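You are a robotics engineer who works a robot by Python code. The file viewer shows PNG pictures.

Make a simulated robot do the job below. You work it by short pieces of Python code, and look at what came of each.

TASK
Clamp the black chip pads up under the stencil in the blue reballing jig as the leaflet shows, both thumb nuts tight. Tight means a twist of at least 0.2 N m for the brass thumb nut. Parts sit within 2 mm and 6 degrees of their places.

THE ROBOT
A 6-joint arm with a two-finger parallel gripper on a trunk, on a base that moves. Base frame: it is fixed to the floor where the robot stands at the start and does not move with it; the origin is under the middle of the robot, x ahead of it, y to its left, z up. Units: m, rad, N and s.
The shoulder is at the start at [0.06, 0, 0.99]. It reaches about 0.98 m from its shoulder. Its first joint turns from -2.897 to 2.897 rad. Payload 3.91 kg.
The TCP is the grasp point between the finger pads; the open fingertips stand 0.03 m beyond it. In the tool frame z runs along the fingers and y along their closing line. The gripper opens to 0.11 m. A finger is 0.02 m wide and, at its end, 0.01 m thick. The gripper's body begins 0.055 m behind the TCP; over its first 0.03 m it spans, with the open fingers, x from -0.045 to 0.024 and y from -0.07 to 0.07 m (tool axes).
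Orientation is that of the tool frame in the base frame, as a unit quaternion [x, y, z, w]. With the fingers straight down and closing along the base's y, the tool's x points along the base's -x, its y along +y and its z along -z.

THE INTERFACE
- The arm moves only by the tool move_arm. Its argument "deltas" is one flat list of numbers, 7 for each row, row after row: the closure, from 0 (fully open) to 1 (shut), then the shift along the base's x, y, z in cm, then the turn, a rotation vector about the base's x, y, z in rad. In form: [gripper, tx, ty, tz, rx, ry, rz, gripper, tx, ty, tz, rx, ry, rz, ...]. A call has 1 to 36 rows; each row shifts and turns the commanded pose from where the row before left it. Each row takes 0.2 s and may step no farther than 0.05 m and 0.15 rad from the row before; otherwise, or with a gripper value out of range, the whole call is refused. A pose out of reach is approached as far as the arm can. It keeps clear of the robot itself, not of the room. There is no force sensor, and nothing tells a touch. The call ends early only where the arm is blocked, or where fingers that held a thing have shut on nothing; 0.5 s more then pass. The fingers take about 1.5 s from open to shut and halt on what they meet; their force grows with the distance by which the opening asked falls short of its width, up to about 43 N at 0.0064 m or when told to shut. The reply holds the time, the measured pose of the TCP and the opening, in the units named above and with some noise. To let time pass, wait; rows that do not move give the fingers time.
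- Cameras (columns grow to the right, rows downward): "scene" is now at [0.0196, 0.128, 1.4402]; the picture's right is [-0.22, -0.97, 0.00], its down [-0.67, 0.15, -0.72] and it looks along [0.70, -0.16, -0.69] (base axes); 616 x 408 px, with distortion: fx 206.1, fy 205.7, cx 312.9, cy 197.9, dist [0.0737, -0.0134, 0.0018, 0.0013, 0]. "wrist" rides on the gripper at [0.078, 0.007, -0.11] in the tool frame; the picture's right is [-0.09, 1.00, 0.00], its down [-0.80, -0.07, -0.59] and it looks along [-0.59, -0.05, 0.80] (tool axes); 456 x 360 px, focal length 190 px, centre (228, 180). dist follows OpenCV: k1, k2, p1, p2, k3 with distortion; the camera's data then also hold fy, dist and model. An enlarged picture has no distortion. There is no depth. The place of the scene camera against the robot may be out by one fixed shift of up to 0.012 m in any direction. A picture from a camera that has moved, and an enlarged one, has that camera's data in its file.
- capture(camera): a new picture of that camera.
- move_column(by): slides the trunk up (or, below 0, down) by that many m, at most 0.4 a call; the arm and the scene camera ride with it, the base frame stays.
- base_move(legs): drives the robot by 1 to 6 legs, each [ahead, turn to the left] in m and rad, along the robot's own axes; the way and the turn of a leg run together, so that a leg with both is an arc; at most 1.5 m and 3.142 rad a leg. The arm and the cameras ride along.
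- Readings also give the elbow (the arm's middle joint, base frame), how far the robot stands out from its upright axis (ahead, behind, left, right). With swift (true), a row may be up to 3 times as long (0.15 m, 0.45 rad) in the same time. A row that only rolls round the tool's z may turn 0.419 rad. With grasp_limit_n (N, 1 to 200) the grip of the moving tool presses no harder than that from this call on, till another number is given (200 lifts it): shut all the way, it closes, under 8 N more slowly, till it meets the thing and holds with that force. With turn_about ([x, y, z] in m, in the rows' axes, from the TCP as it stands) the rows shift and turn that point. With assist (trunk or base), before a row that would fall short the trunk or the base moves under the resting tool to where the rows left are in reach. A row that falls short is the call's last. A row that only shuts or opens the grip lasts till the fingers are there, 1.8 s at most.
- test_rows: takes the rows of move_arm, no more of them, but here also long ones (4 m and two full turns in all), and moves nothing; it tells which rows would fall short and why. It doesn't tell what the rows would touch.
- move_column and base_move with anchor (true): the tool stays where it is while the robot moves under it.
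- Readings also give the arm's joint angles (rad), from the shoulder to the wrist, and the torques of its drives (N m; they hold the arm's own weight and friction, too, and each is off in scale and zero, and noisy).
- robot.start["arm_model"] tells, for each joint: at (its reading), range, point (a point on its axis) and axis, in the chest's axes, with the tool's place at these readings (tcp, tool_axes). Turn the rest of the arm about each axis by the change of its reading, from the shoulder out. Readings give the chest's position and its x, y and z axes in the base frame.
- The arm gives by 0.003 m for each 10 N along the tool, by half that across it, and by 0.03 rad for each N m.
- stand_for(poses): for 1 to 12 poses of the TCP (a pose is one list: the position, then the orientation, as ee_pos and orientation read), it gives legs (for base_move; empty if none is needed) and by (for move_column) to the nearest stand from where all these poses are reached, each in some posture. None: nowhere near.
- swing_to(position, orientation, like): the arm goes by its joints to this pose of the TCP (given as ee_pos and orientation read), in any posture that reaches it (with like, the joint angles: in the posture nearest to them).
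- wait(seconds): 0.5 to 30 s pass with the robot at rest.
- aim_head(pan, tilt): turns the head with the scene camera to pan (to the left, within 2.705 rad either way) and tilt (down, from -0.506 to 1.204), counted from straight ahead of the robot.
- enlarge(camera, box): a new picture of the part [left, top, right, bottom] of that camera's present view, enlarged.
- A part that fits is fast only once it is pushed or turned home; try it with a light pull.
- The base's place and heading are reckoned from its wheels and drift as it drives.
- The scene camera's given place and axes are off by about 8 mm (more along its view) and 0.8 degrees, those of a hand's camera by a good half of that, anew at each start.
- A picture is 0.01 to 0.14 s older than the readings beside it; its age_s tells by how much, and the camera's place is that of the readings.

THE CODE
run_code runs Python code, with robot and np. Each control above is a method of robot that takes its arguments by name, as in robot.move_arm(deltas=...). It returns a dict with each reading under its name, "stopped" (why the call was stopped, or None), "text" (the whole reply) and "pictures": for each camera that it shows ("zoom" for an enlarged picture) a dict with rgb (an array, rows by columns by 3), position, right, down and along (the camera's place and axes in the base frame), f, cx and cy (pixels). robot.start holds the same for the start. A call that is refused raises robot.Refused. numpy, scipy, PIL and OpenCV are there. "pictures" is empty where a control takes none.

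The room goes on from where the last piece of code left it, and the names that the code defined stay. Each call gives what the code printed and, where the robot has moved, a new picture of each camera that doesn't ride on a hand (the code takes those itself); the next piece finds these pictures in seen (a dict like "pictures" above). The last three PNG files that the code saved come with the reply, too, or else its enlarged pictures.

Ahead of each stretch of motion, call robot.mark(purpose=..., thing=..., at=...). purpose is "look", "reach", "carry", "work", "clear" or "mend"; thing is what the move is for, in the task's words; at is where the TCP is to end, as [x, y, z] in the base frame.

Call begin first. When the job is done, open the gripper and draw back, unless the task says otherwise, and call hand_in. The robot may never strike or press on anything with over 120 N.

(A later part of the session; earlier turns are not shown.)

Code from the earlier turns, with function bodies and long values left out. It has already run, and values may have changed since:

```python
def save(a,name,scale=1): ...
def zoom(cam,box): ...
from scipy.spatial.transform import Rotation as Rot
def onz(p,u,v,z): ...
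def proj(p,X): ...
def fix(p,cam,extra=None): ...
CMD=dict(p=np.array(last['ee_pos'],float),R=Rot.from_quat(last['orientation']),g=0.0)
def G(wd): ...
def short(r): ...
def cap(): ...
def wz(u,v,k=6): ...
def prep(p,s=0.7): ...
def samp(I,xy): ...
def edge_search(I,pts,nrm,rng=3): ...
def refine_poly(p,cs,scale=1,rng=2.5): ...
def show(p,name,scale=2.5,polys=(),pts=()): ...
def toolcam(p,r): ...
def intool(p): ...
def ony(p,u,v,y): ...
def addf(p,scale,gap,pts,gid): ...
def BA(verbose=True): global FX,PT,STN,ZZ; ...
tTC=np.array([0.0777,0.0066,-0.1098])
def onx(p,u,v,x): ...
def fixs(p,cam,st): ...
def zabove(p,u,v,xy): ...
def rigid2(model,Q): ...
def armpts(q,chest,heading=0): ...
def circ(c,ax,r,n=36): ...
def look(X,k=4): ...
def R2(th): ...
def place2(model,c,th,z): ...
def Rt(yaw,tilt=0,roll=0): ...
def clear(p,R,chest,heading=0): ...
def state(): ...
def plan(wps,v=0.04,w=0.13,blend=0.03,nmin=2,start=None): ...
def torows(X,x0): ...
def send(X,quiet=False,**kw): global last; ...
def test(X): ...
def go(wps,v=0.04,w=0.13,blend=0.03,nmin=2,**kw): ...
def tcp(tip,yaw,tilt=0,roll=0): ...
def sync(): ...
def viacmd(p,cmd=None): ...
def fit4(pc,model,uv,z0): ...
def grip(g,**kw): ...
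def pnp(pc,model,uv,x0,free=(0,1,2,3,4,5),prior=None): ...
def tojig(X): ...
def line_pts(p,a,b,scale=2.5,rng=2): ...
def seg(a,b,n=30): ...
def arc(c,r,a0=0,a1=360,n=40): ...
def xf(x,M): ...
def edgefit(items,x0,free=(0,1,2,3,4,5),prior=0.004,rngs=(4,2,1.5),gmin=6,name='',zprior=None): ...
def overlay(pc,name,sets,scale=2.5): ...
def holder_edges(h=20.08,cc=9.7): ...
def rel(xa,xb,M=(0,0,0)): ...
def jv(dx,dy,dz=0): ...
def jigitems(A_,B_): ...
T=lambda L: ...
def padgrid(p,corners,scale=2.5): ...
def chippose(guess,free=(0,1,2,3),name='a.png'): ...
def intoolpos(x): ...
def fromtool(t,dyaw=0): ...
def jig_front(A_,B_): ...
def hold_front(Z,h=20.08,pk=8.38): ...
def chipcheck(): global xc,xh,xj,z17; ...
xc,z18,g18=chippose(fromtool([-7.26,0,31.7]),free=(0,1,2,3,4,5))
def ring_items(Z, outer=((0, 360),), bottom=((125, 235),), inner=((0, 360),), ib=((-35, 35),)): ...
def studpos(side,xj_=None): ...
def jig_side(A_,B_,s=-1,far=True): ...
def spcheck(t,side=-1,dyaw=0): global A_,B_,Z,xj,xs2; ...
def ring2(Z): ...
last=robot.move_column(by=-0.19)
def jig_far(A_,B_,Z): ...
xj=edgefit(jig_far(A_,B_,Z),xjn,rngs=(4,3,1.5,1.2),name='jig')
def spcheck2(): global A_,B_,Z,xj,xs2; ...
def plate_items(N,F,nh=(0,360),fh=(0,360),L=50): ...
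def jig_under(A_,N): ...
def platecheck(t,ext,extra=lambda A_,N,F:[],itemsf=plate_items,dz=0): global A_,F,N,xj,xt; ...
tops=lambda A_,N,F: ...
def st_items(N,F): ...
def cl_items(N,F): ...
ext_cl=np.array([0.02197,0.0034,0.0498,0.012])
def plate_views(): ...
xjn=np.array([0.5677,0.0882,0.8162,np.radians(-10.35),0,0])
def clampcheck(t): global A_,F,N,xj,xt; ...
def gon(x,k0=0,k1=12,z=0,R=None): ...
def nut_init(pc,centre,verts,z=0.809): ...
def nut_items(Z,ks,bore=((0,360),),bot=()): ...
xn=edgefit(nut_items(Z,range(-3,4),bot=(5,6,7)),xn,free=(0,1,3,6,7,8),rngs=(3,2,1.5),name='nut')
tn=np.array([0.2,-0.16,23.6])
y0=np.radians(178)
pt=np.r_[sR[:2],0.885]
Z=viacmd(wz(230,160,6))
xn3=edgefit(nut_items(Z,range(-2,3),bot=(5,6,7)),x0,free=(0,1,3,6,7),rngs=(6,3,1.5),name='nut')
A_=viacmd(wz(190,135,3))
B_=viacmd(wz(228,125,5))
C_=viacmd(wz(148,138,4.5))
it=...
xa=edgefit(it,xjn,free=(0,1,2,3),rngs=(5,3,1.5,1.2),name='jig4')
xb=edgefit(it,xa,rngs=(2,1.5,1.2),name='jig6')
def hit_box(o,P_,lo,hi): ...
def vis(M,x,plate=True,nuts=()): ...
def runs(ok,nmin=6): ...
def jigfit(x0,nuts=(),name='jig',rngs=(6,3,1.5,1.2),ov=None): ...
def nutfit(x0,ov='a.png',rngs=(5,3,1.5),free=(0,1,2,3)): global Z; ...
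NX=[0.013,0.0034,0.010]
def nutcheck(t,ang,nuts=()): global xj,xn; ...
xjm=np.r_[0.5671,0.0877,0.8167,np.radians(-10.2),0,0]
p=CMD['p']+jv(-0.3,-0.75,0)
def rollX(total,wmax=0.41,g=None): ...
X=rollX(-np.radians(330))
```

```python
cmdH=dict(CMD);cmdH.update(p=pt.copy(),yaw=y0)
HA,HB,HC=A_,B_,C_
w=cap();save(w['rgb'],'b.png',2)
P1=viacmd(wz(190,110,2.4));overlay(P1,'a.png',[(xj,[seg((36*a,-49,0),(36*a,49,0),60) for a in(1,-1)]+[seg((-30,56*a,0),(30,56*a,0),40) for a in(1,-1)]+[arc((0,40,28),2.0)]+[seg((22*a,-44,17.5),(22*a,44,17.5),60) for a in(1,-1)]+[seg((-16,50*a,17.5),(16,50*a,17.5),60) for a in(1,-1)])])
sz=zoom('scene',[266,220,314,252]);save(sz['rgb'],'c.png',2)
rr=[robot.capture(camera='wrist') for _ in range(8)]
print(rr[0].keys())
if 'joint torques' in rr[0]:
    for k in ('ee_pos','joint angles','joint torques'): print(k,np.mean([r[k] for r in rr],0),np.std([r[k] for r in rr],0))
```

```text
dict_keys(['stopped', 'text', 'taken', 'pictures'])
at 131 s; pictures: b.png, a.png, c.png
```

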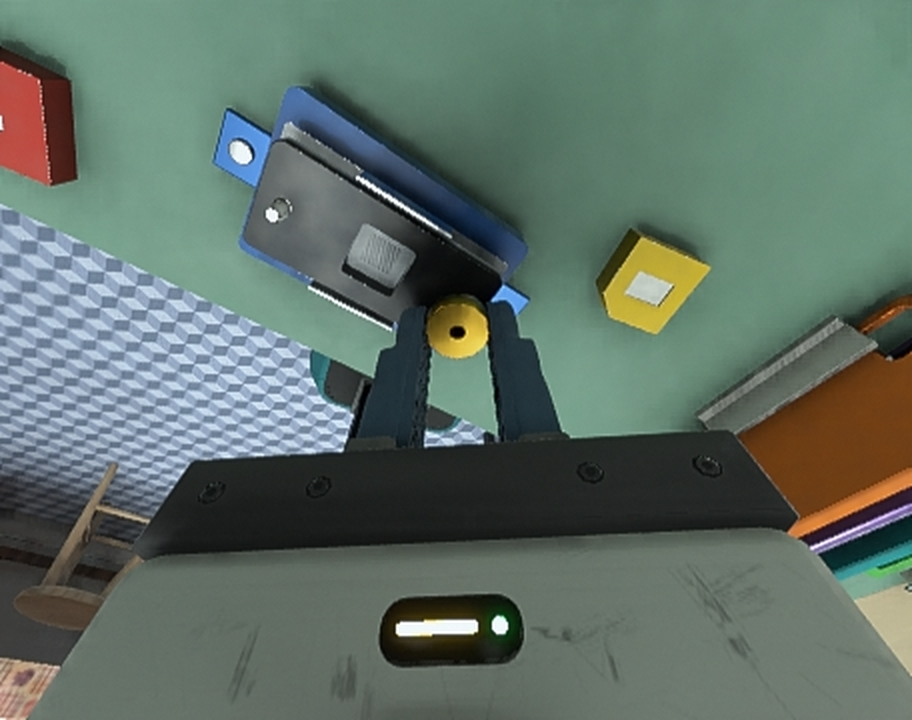

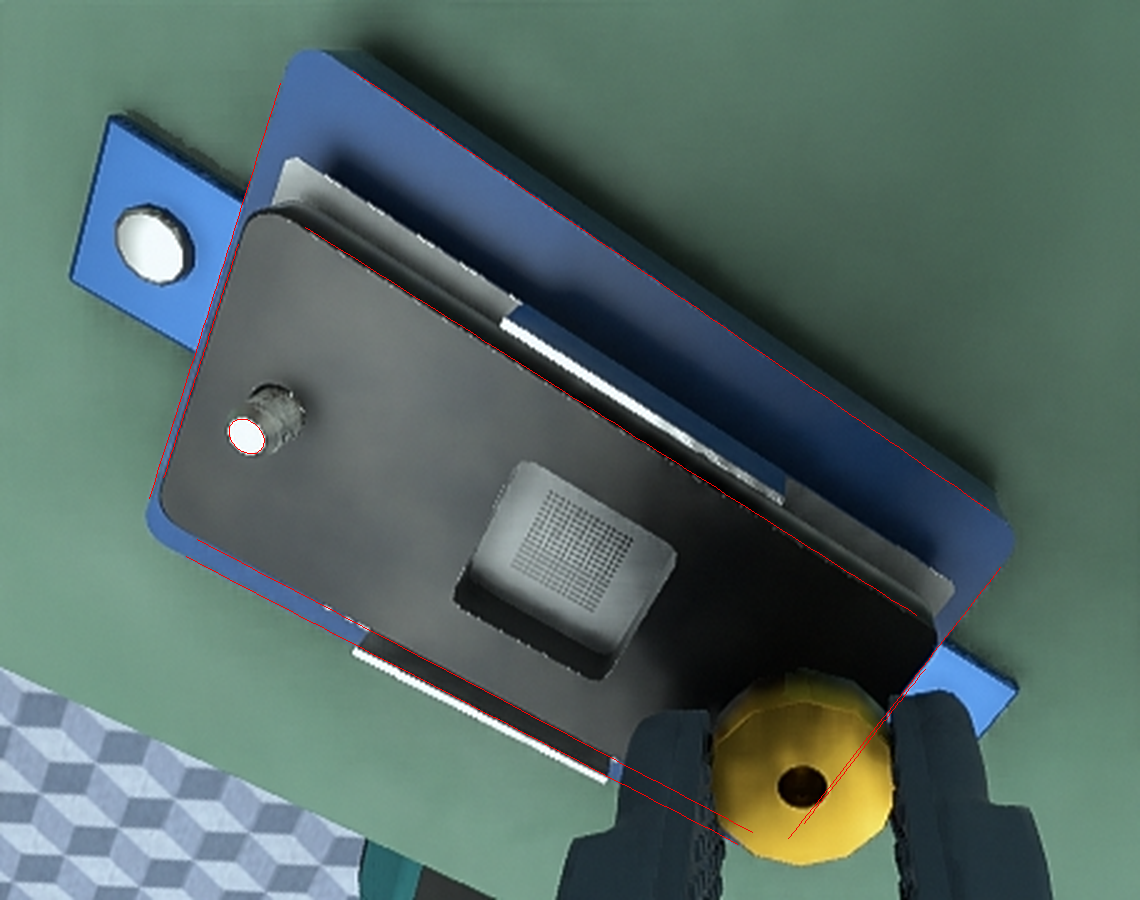

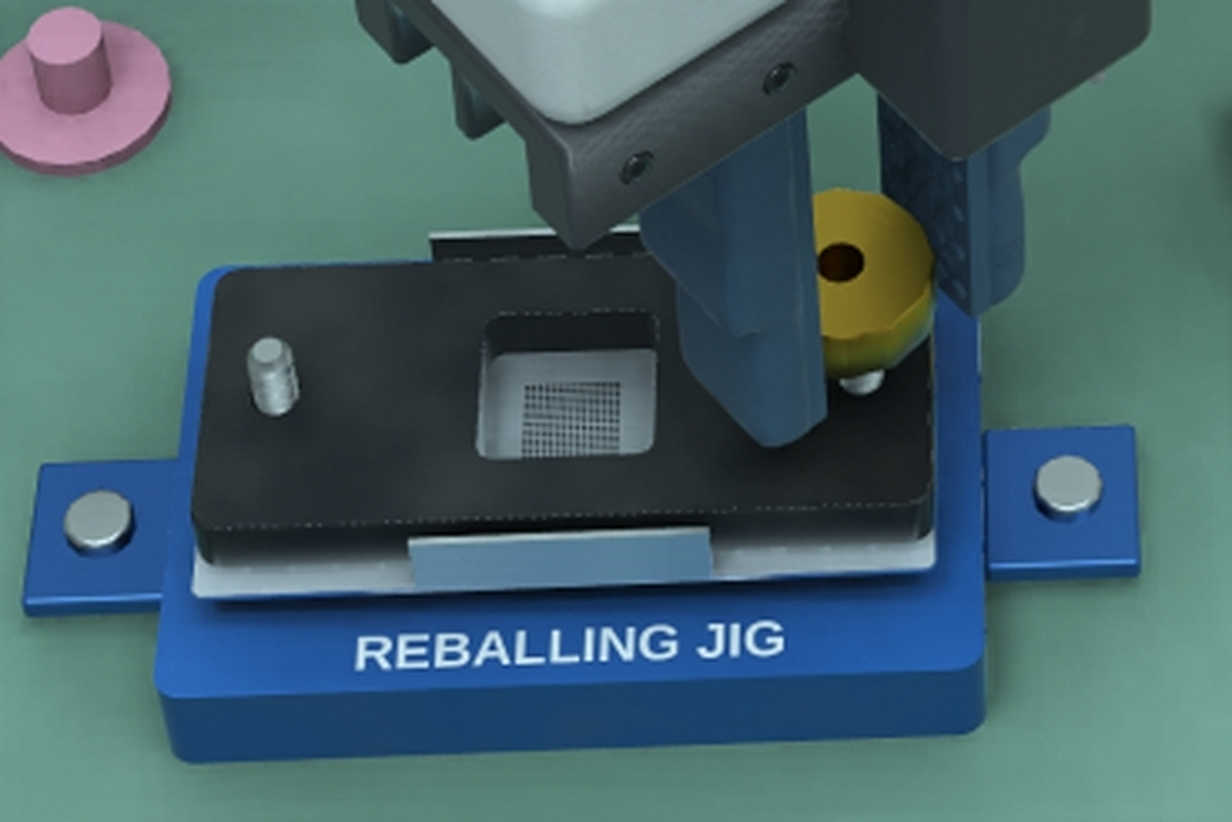

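```python
P2=viacmd(wz(140,85,3.5));P3=viacmd(wz(230,140,5));P4=viacmd(wz(190,110,3.5))
it=[(P2,seg((36,49,0),(36,10,0))),(P2,seg((-30,56,0),(30,56,0),40)),(P2,seg((-36,49,0),(-36,40,0),10)),(P1,seg((-36,49,0),(-36,22,0))),(P2,arc((0,40,28),2.0,n=24)),(P3,seg((36,-49,0),(36,-25,0))),(P3,seg((30,-56,0),(14,-56,0))),(P4,seg((36,-30,0),(36,20,0)))]
xw=edgefit(it,xj,rngs=(3,1.5,1.2),prior=0.006,name='jig')
print(rel(xn,xw,(0,0,-0.010)))
SZ=fix(zoom('scene',[266,222,312,253]),'s')
its=[(SZ,seg((-36,-50,0),(-36,50,0))),(SZ,seg((-30,56,0),(30,56,0))),(SZ,seg((-30,-56,0),(-15,-56,0),10)),(SZ,seg((5,-56,0),(20,-56,0),10)),(SZ,arc((0,40,28),2.0,n=24)),(SZ,seg((-36,-50,-16),(-36,50,-16)))]
print(proj(SZ,xf(xjm,np.array([[0,0.04,0.028],[0,-0.04,0.037]]))))
overlay(SZ,'a.png',[(xjm,[m for _,m in its])],scale=2.5)
```

```text
jig [0.56668, 0.087, 0.81475] [-9.82  0.42 -0.06] [] res [(30, 0.09, 0.18), (40, -0.02, 0.13), (10, -0.03, 0.08), (30, -0.04, 0.14), (24, -0.4, 0.18), (30, 0.09, 0.25), (30, -0.01, 0.13), (30, -0.06, 0.19)]
(array([ -0.66, -39.46,  26.8 ]), array([-132.95,    0.33,    0.27]))
[[136.6067 149.8662]
 [441.8095 119.1966]]
at 131 s; pictures: a.png
```

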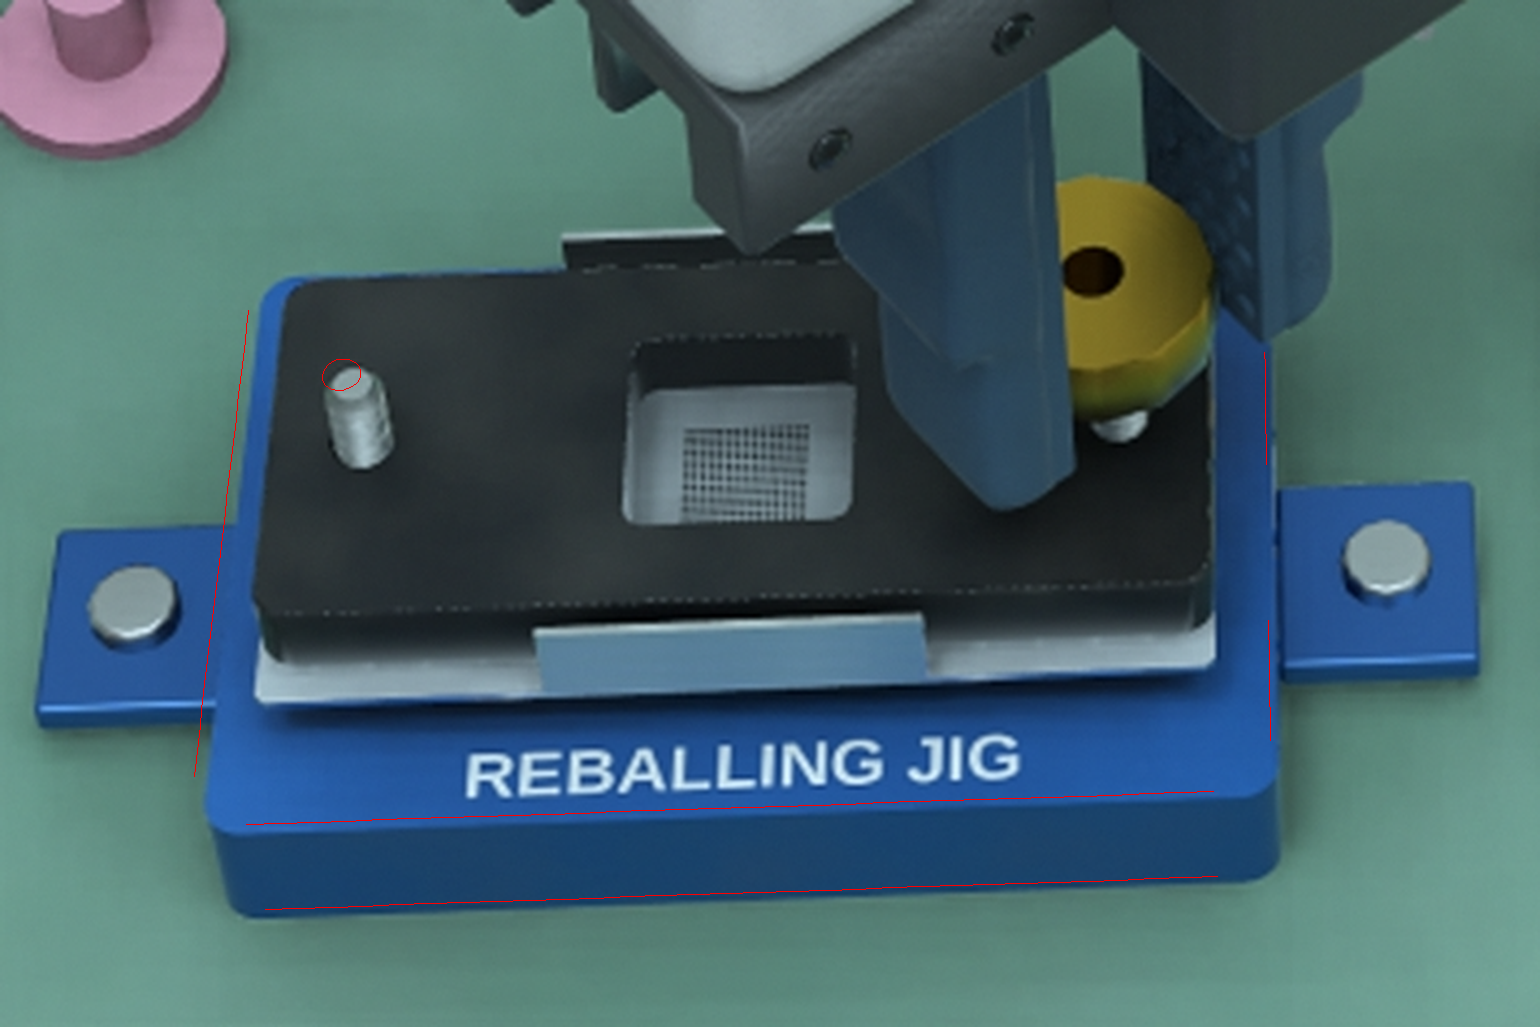

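```python
its=[(SZ,seg((-36,-50,0),(-36,50,0))),(SZ,seg((-30,56,0),(30,56,0))),(SZ,seg((-30,-56,0),(-18,-56,0),10)),(SZ,arc((0,40,28),2.0,n=24))]
x0=xjm+np.r_[jv(-1,-1.1,0),0,0,0]
xs_=edgefit(its[:3],x0,free=(0,1,2,3),rngs=(2,1.5,1.2),gmin=3,name='jig scene')
c_=onz(SZ,1093/2.5,271/2.5,xs_[2]+0.041)
xb_=edgefit([(SZ,lambda x:arc((0,0,0),x[6]*1000))],np.r_[c_,0,0,0,0.0033],free=(0,1,6),rngs=(2,1.5),name='bore')
def tojigf(x,P_): return Rot.from_euler('ZYX',x[3:6]).inv().apply(P_-x[:3])*1000
o1,p1=tojigf(xs_,np.array(SZ['position'])),tojigf(xs_,xb_[:3]);o2,p2=tojigf(xw,np.array(Z['position'])),tojigf(xw,xn[:3])
d1=(p1-o1)/np.linalg.norm(p1-o1);d2=(p2-o2)/np.linalg.norm(p2-o2)
ab=np.linalg.lstsq(np.c_[d1,-d2],o2-o1,rcond=None)[0];print(o1+ab[0]*d1,o2+ab[1]*d2,'scale',ab[1]/np.linalg.norm(p2-o2))
Pn=xf(xw,(o2+ab[1]*d2)/1000);print('in tool',intoolpos(np.r_[Pn,0]))
overlay(SZ,'a.png',[(xs_,[m for _,m in its]+[arc((0,40,17.5),3),arc((0,-40,17.5),3)]),(xb_,[arc((0,0,0),xb_[6]*1000)])],scale=2)
save(zoom('scene',[232,215,260,234])['rgb'],'b.png',1.5)
save(zoom('scene',[145,198,187,230])['rgb'],'c.png',1.8)
```

```text
jig scene [0.56798, 0.08683, 0.81353] [-10.02   0.     0.  ] [] res [(30, -0.04, 0.16), (25, 0.01, 0.23), (10, 0.03, 0.07)]
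bore [0.56297, 0.04904, 0.85453] [0. 0. 0.] [0.0033] res [(40, -0.0, 0.21)]
[  1.5284 -38.0916  41.1464] [  1.4934 -37.9768  41.1247] scale 0.967195162907544
in tool (array([ 2.47,  0.02, 19.9 ]), 152.0)
at 131 s; pictures: a.png, b.png, c.png
```

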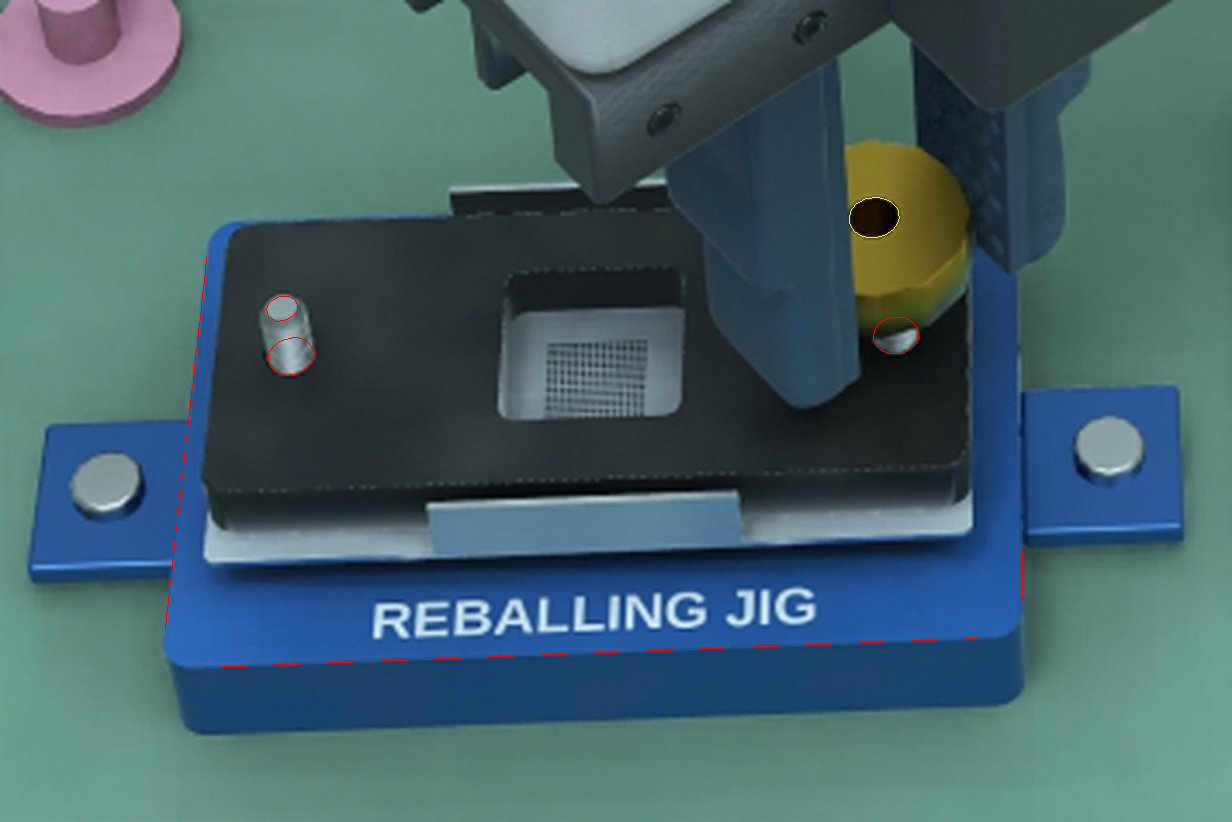

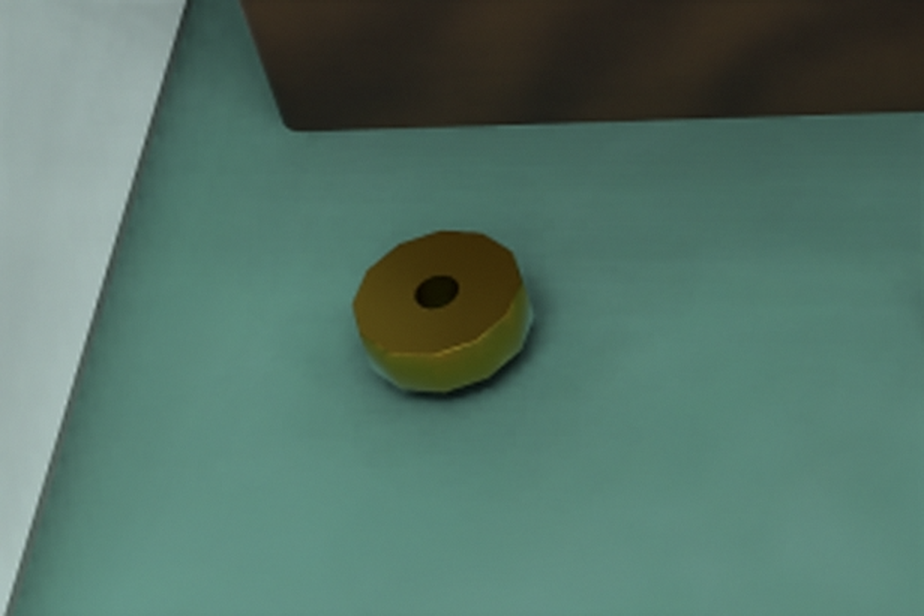

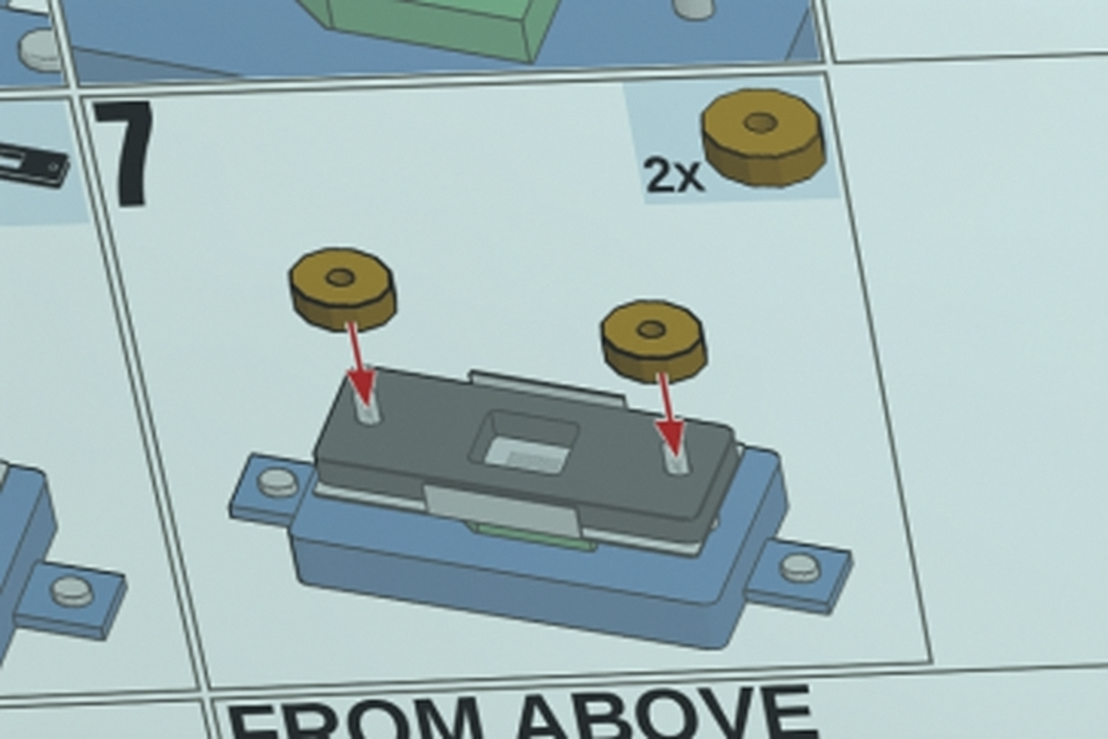

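```python
tn=np.array([2.47,0.0,19.9]);NX=[0.01257,0.0033,0.0096];NH=0.0132
def scenefit(guess_j,ov=None):
    global SZ,xs_
    SZ=fix(zoom('scene',[266,222,312,253]),'s')
    its=[(SZ,seg((-36,-50,0),(-36,50,0))),(SZ,seg((-31,56,0),(-18,56,0),14)),(SZ,seg((-31,-56,0),(-18,-56,0),14))]
    import io,contextlib
    with contextlib.redirect_stdout(io.StringIO()) as o:
        xs_=edgefit(its,xs_,free=(0,1,2,3),rngs=(2.5,1.5,1.2),gmin=3,name='jig scene',zprior=0.002)
        xb_=edgefit([(SZ,arc((0,0,0),3.3))],np.r_[xf(xs_,np.array(guess_j)/1000),0,0,0],free=(0,1),rngs=(4,2,1.5),name='bore')
    if ov: overlay(SZ,ov,[(xs_,[m for _,m in its]),(xb_,[arc((0,0,0),3.3)])],scale=1.6)
    return tojigf(xs_,np.array(SZ['position'])),tojigf(xs_,xb_[:3])
def nutcheck(t,ang,nuts=(),tri=True):
    global xj,xn,NJ
    xj=jigfit(xjm,nuts,ov='b.png',rngs=(8,4,1.5,1.2))
    xn=nutfit(np.r_[fromtool(t,np.radians(ang)),NX]);NJ=tojigf(xj,xn[:3]);print('nut in tool',intoolpos(xn),'TOP in jig',NJ.round(2),'axis in jig',rel(fromtool([0,0,20]),xj,(0,0,0))[0])
    if tri:
        o1,p1=scenefit(NJ,'c.png');o2,p2=tojigf(xj,np.array(Z['position'])),NJ
        d1=(p1-o1)/np.linalg.norm(p1-o1);d2=(p2-o2)/np.linalg.norm(p2-o2)
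        ab=np.linalg.lstsq(np.c_[d1,-d2],o2-o1,rcond=None)[0];print('tri',(o1+ab[0]*d1).round(2),(o2+ab[1]*d2).round(2))
SRc=np.array([0.5600,0.0478])
off=Rt(CMD['yaw']).apply(tn/1000)[:2];p=np.r_[SRc-off,0.8758];print(p,CMD['p'])
robot.mark(purpose='mend',thing='brass thumb nut',at=(p-[0,0,0.001]).tolist())
go([(CMD['p']+[0,0,0.0035],),(p+[0,0,0.0035],),(p+[0,0,-0.001],)],v=0.0025,blend=0.001)
nutcheck(tn,9.5)
```

```text
[0.5578 0.0466 0.8758] [0.5598 0.0482 0.8758]
t=133.1 stop=None pos=[0.5565, 0.0471, 0.8728] cmd=[0.5578 0.0466 0.8748] ypr=[-152.09    0.11    0.03] cmdyaw=-152.00 gap=0.0231 q=[-0.176, 0.276, 0.0, 2.278, 0.002, 0.586, 2.838] tau=[0.26, -14.31, 0.0, -7.05, -0.07, 0.07, 0.06] chest=[0.1207, -0.024, 0.9896]
jig [0.56741, 0.08721, 0.81703] [-10.08   0.22   0.03] [] res [(23, 0.05, 0.18), (7, 0.08, 0.07), (25, 0.01, 0.17), (15, 0.13, 0.09), (24, -0.35, 0.16)]

nut in tool (array([ 2.56,  0.03, 19.78]), 9.24) TOP in jig [ -0.46 -40.03  38.01] axis in jig [ -2.49 -41.6   37.78]
tri [ -0.53 -40.17  37.85] [ -0.55 -40.1   37.83]
at 133 s; pictures: scene, b.png, a.png, c.png
```

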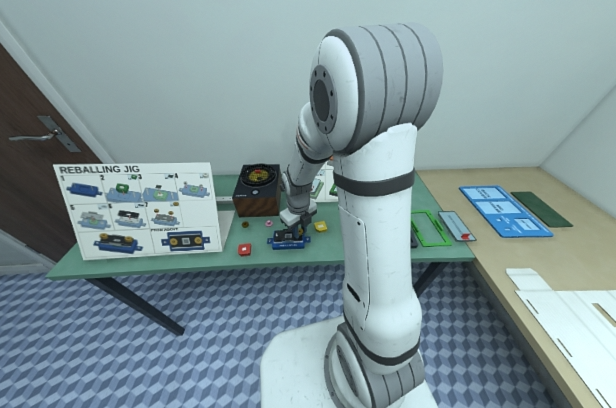

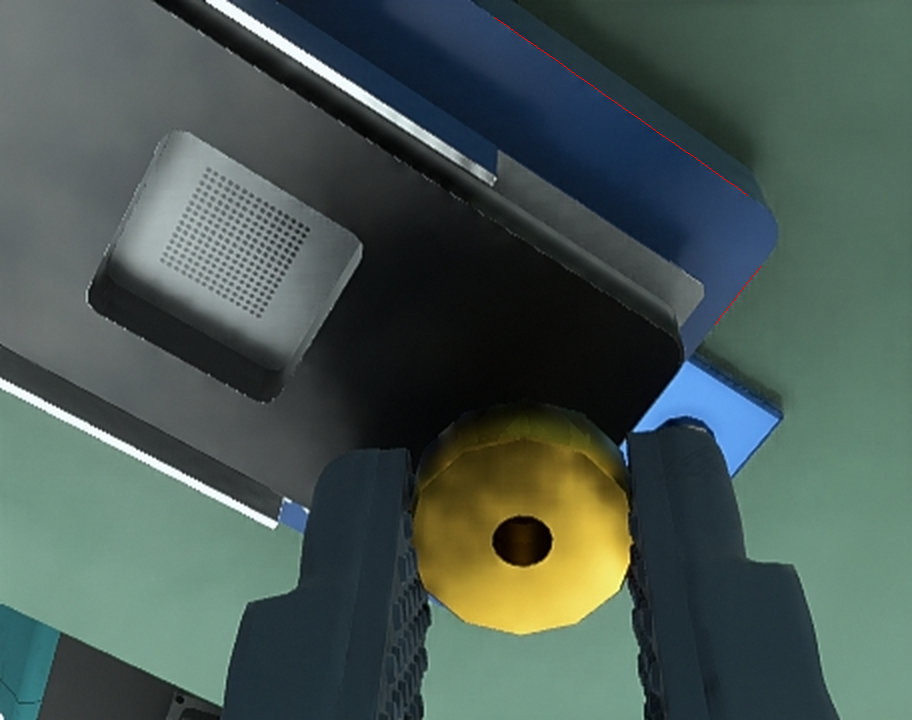

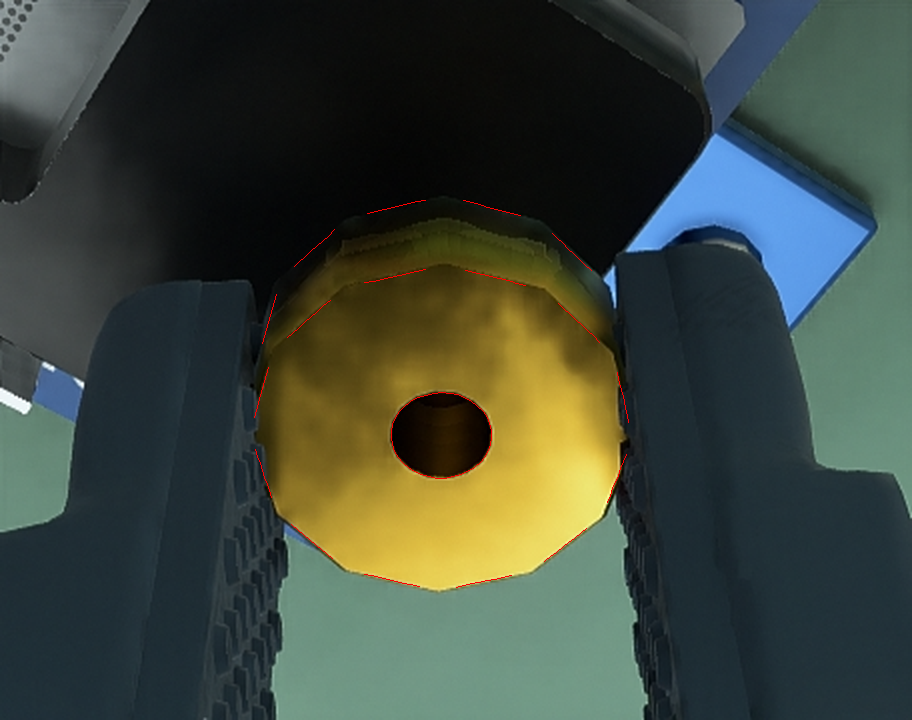

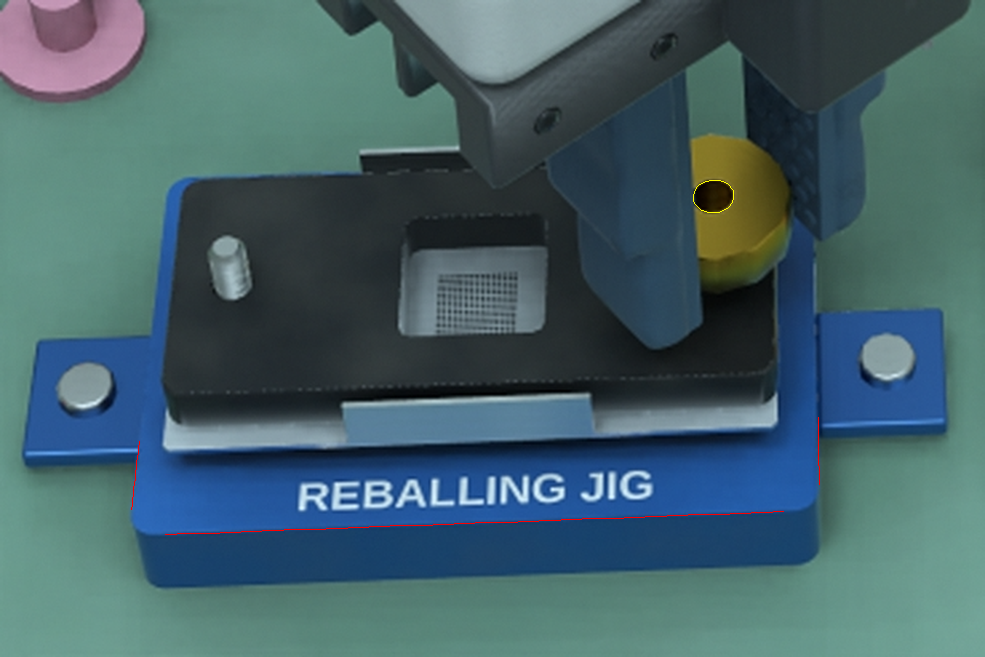

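```python
p=CMD['p']+jv(0.35,0.05,-3.8)
robot.mark(purpose='carry',thing='brass thumb nut',at=p.tolist())
go([(p,)],v=0.002)
nutcheck(tn,9.5)
```

```text
t=134.0 stop=None pos=[0.5567, 0.0468, 0.8703] cmd=[0.5582 0.0466 0.871 ] ypr=[-152.09    0.22    0.06] cmdyaw=-152.00 gap=0.0231 q=[-0.176, 0.281, 0.0, 2.278, 0.003, 0.578, 2.836] tau=[0.08, -13.8, -0.05, -5.89, -0.17, 0.11, 0.1] chest=[0.1207, -0.024, 0.9896]
jig [0.56725, 0.08711, 0.81588] [-10.07   0.23   0.02] [] res [(21, -0.0, 0.16), (7, 0.05, 0.06), (23, -0.05, 0.16), (15, 0.1, 0.09), (24, -0.3, 0.18)]

nut in tool (array([ 2.68,  0.03, 20.02]), 9.43) TOP in jig [  0.12 -39.81  35.12] axis in jig [ -2.01 -41.44  35.13]
tri [  0.04 -40.    34.92] [  0.01 -39.89  34.9 ]
at 134 s; pictures: scene, b.png, a.png, c.png
```

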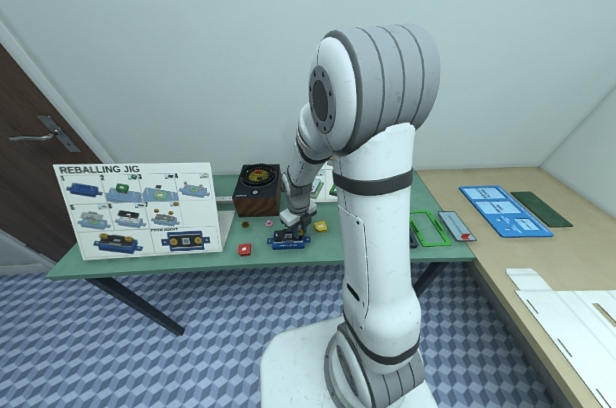

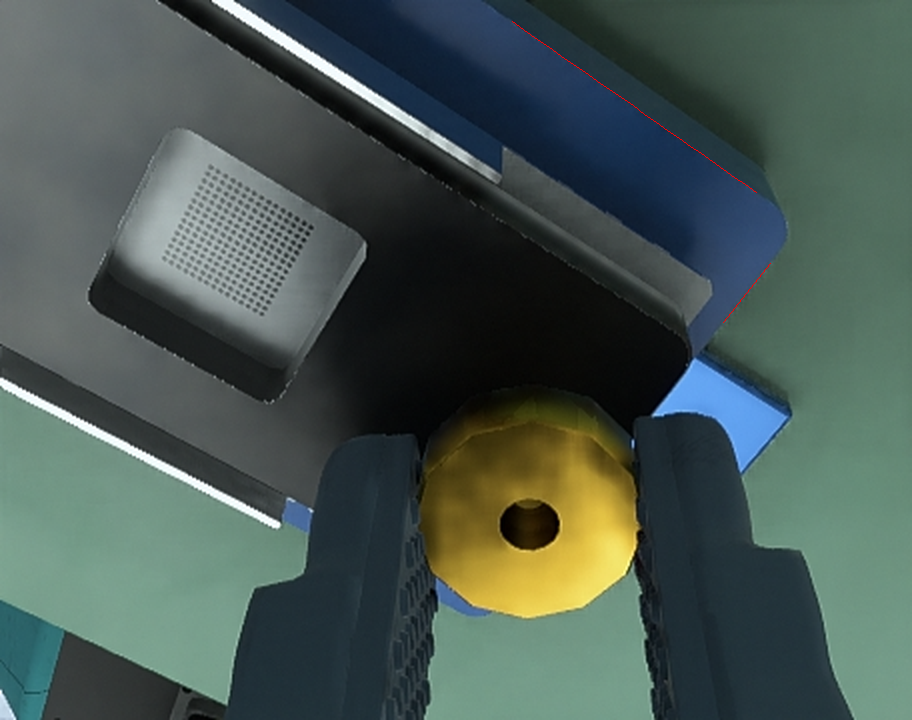

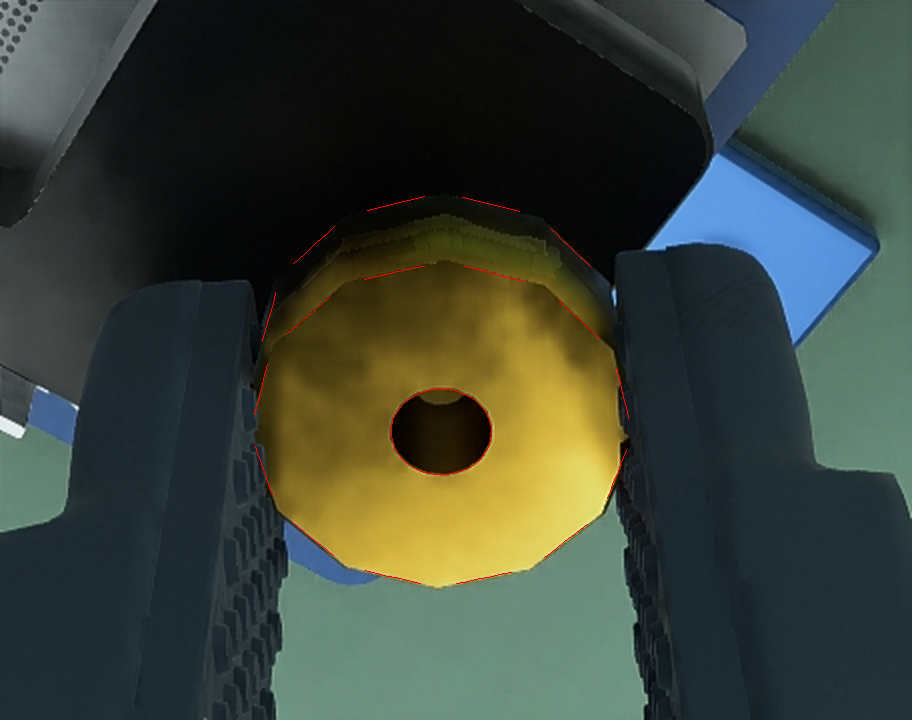

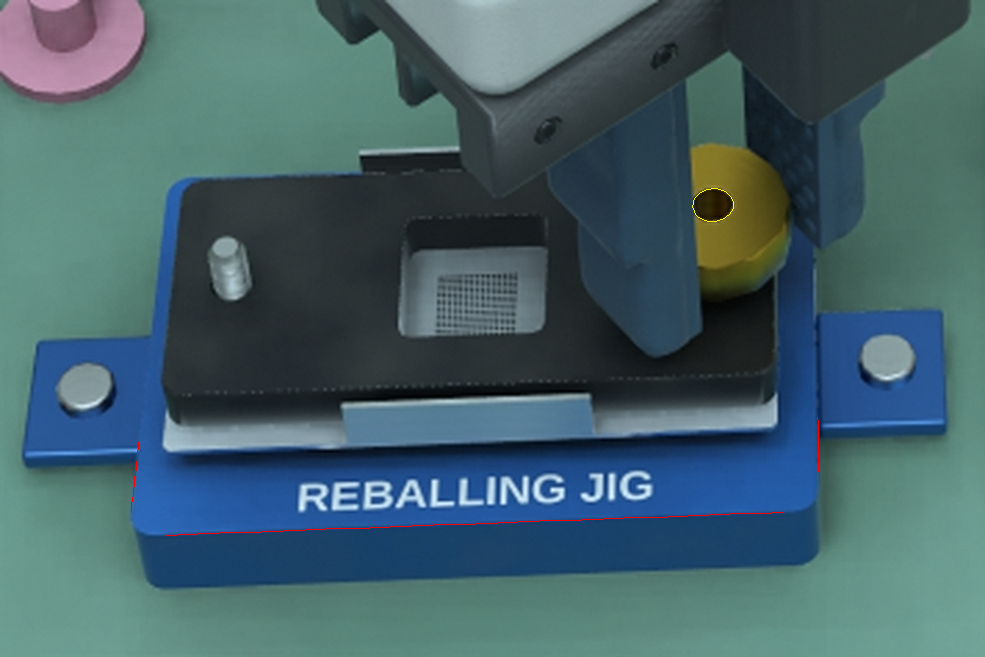

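```python
def strokeX(yaw1,dp=(0,0,0),wmax=0.41):
    x=state();tot=yaw1-x[3];sg=np.sign(tot);X=[]
    x[:3]+=dp;x[3]+=sg*min(0.14,abs(tot));X.append(x.copy());rest=abs(yaw1-x[3])
    if rest>1e-6:
        n=1
        while True:
            W=np.ones(n);W[0]=0.75
            if n>1:W[-1]=0.35
            if n>2:W[-2]=0.75
            if rest*W.max()/W.sum()<=wmax:break
            n+=1
        for a in W/W.sum()*rest: x[3]+=sg*a;X.append(x.copy())
    return X
YA,YB=np.radians(177),np.radians(-159)
GO=G(0.032)
SRc=np.array([0.5602,0.0479])
robot.mark(purpose='work',thing='brass thumb nut',at=[*SRc,0.870])
grip(GO,quiet=True)
send(strokeX(YA,np.r_[SRc,0.872]-CMD['p']))
nutcheck([0,0,20],9.5-329+330)
```

```text
t=138.4 stop=None pos=[0.5597, 0.0461, 0.8709] cmd=[0.5602 0.0479 0.872 ] ypr=[177.25   0.23  -0.12] cmdyaw=177.00 gap=0.0323 q=[-0.178, 0.286, 0.0, 2.269, 0.002, 0.583, -2.908] tau=[-0.11, -14.49, 0.15, -6.15, -0.12, 0.06, 0.1] chest=[0.1206, -0.0241, 0.9896]
jig [0.56709, 0.08775, 0.81667] [-10.24  -0.01   0.01] [] res [(30, 0.04, 0.23), (14, 0.01, 0.11), (43, -0.02, 0.18), (24, -0.13, 0.11)]

nut in tool (array([ 0.01, -0.42, 20.12]), 10.09) TOP in jig [  0.26 -40.02  35.21] axis in jig [  0.3  -40.44  35.33]
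tri [  0.06 -39.93  34.91] [  0.06 -40.03  34.91]
at 138 s; pictures: scene, b.png, a.png, c.png
```

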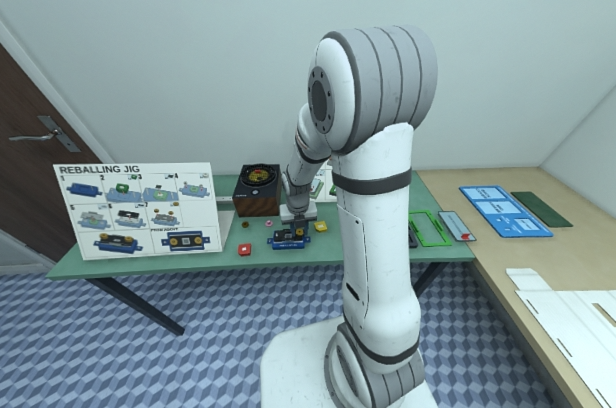

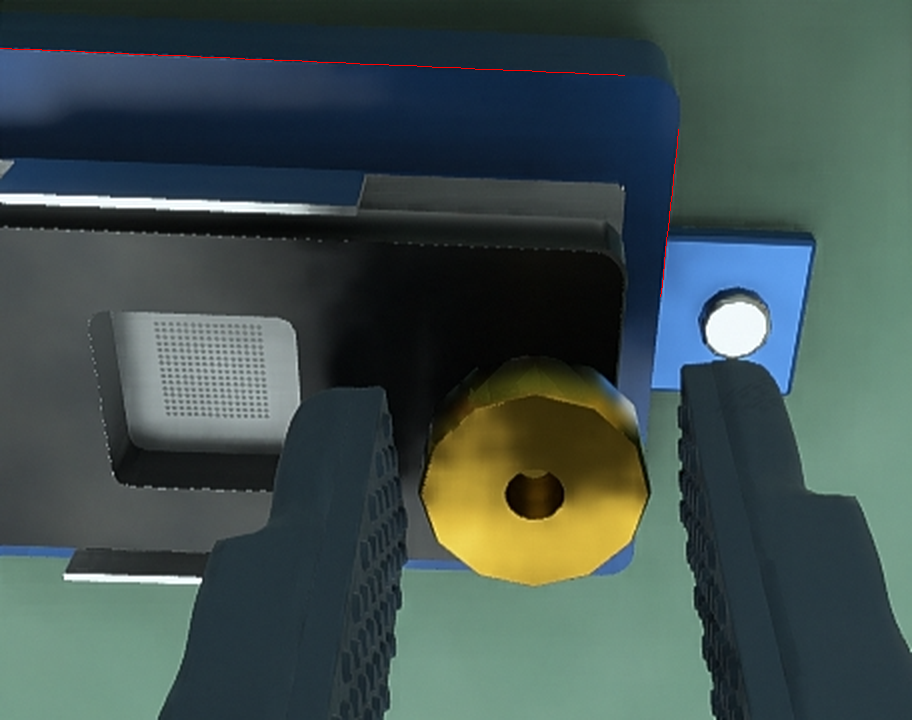

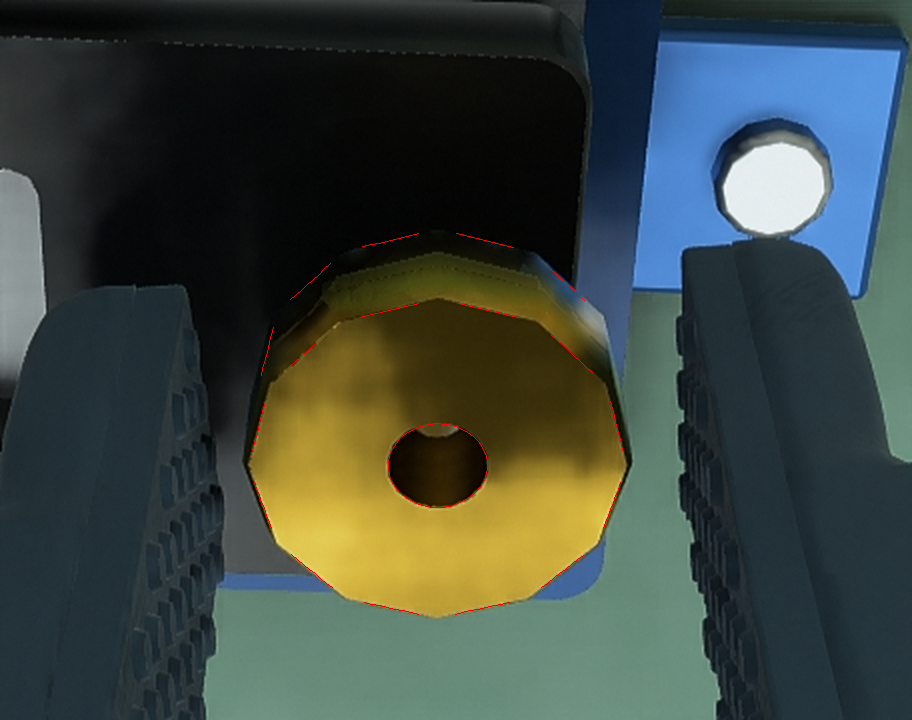

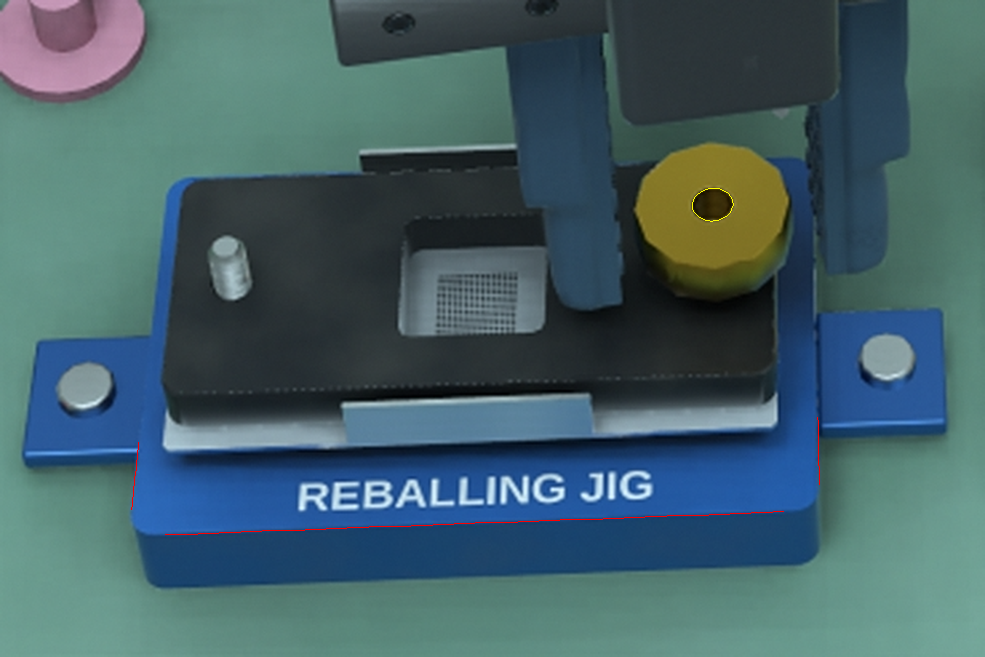

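```python
def scenez(side=-1,guess=34):
    o1,p1=scenefit([0,40*side,guess],'c.png');d=p1-o1;d/=np.linalg.norm(d)
    ab=np.linalg.lstsq(np.c_[d,[0,0,-1]],np.array([0,40*side,0])-o1,rcond=None)[0];return (o1+ab[0]*d).round(2)
def nutang(t):
    global Z
    Z=viacmd(wz(230,160,6));I=prep(Z);best=[]
    x0=np.r_[fromtool(t,0),NX]
    import io,contextlib
    with contextlib.redirect_stdout(io.StringIO()): x0=edgefit([(Z,arc((0,0,0),3.3))],x0,free=(0,1),rngs=(10,5,2))
    for a in np.arange(-15,15,1.0):
        x=x0.copy();x[3]+=np.radians(a);s_=0
        for f in gon(None,-2,3):
            uv=proj(Z,xf(x,f(x)));t_=np.gradient(uv,axis=0);t_/=np.linalg.norm(t_,axis=1,keepdims=True);n=np.c_[-t_[:,1],t_[:,0]]
            q,g=edge_search(I,uv,n,5);e=((q-uv)*n).sum(1);s_+=np.minimum(abs(e-np.median(e)),1).mean()
        best.append((s_,a))
    a=min(best)[1];x0[3]+=np.radians(a);x=nutfit(x0);return intoolpos(x)
grip(1.0,grasp_limit_n=22)
print(nutang([0,0,20]))
send(strokeX(YB,jv(-0.1,0.25,-1.3)))
print(nutang([0,0,20]),scenez(-1,34))
xj=jigfit(xjm,ov=None)
```

```text
t=139.3 stop=None pos=[0.5597, 0.0465, 0.8707] cmd=[0.5602 0.0479 0.872 ] ypr=[177.36   0.11  -0.23] cmdyaw=177.00 gap=0.0247 q=[-0.178, 0.288, 0.0, 2.269, 0.0, 0.583, -2.906] tau=[0.29, -14.45, -0.01, -6.56, -0.01, -0.01, 0.04] chest=[0.1206, -0.024, 0.9896]
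(array([-0.05,  0.02, 20.06]), 9.89)
t=143.2 stop=None pos=[0.5607, 0.0482, 0.8688] cmd=[0.5601 0.0482 0.8707] ypr=[-159.38    0.25   -0.07] cmdyaw=-159.00 gap=0.0235 q=[-0.178, 0.29, 0.0, 2.269, 0.002, 0.578, 2.967] tau=[-0.31, -14.44, -0.02, -4.6, 0.07, 0.47, 0.12] chest=[0.1209, -0.0241, 0.9896]
(array([-0.6 ,  0.04, 19.75]), -7.83) [ -0.01 -39.9   34.13]
jig [0.5662, 0.08739, 0.8151] [-9.62 -2.26 -1.11] [] res [(19, -0.06, 0.23), (8, -0.27, 0.11), (25, 0.16, 0.2), (15, -0.3, 0.22), (24, -0.61, 0.2)]
at 143 s; pictures: scene, a.png, c.png
```

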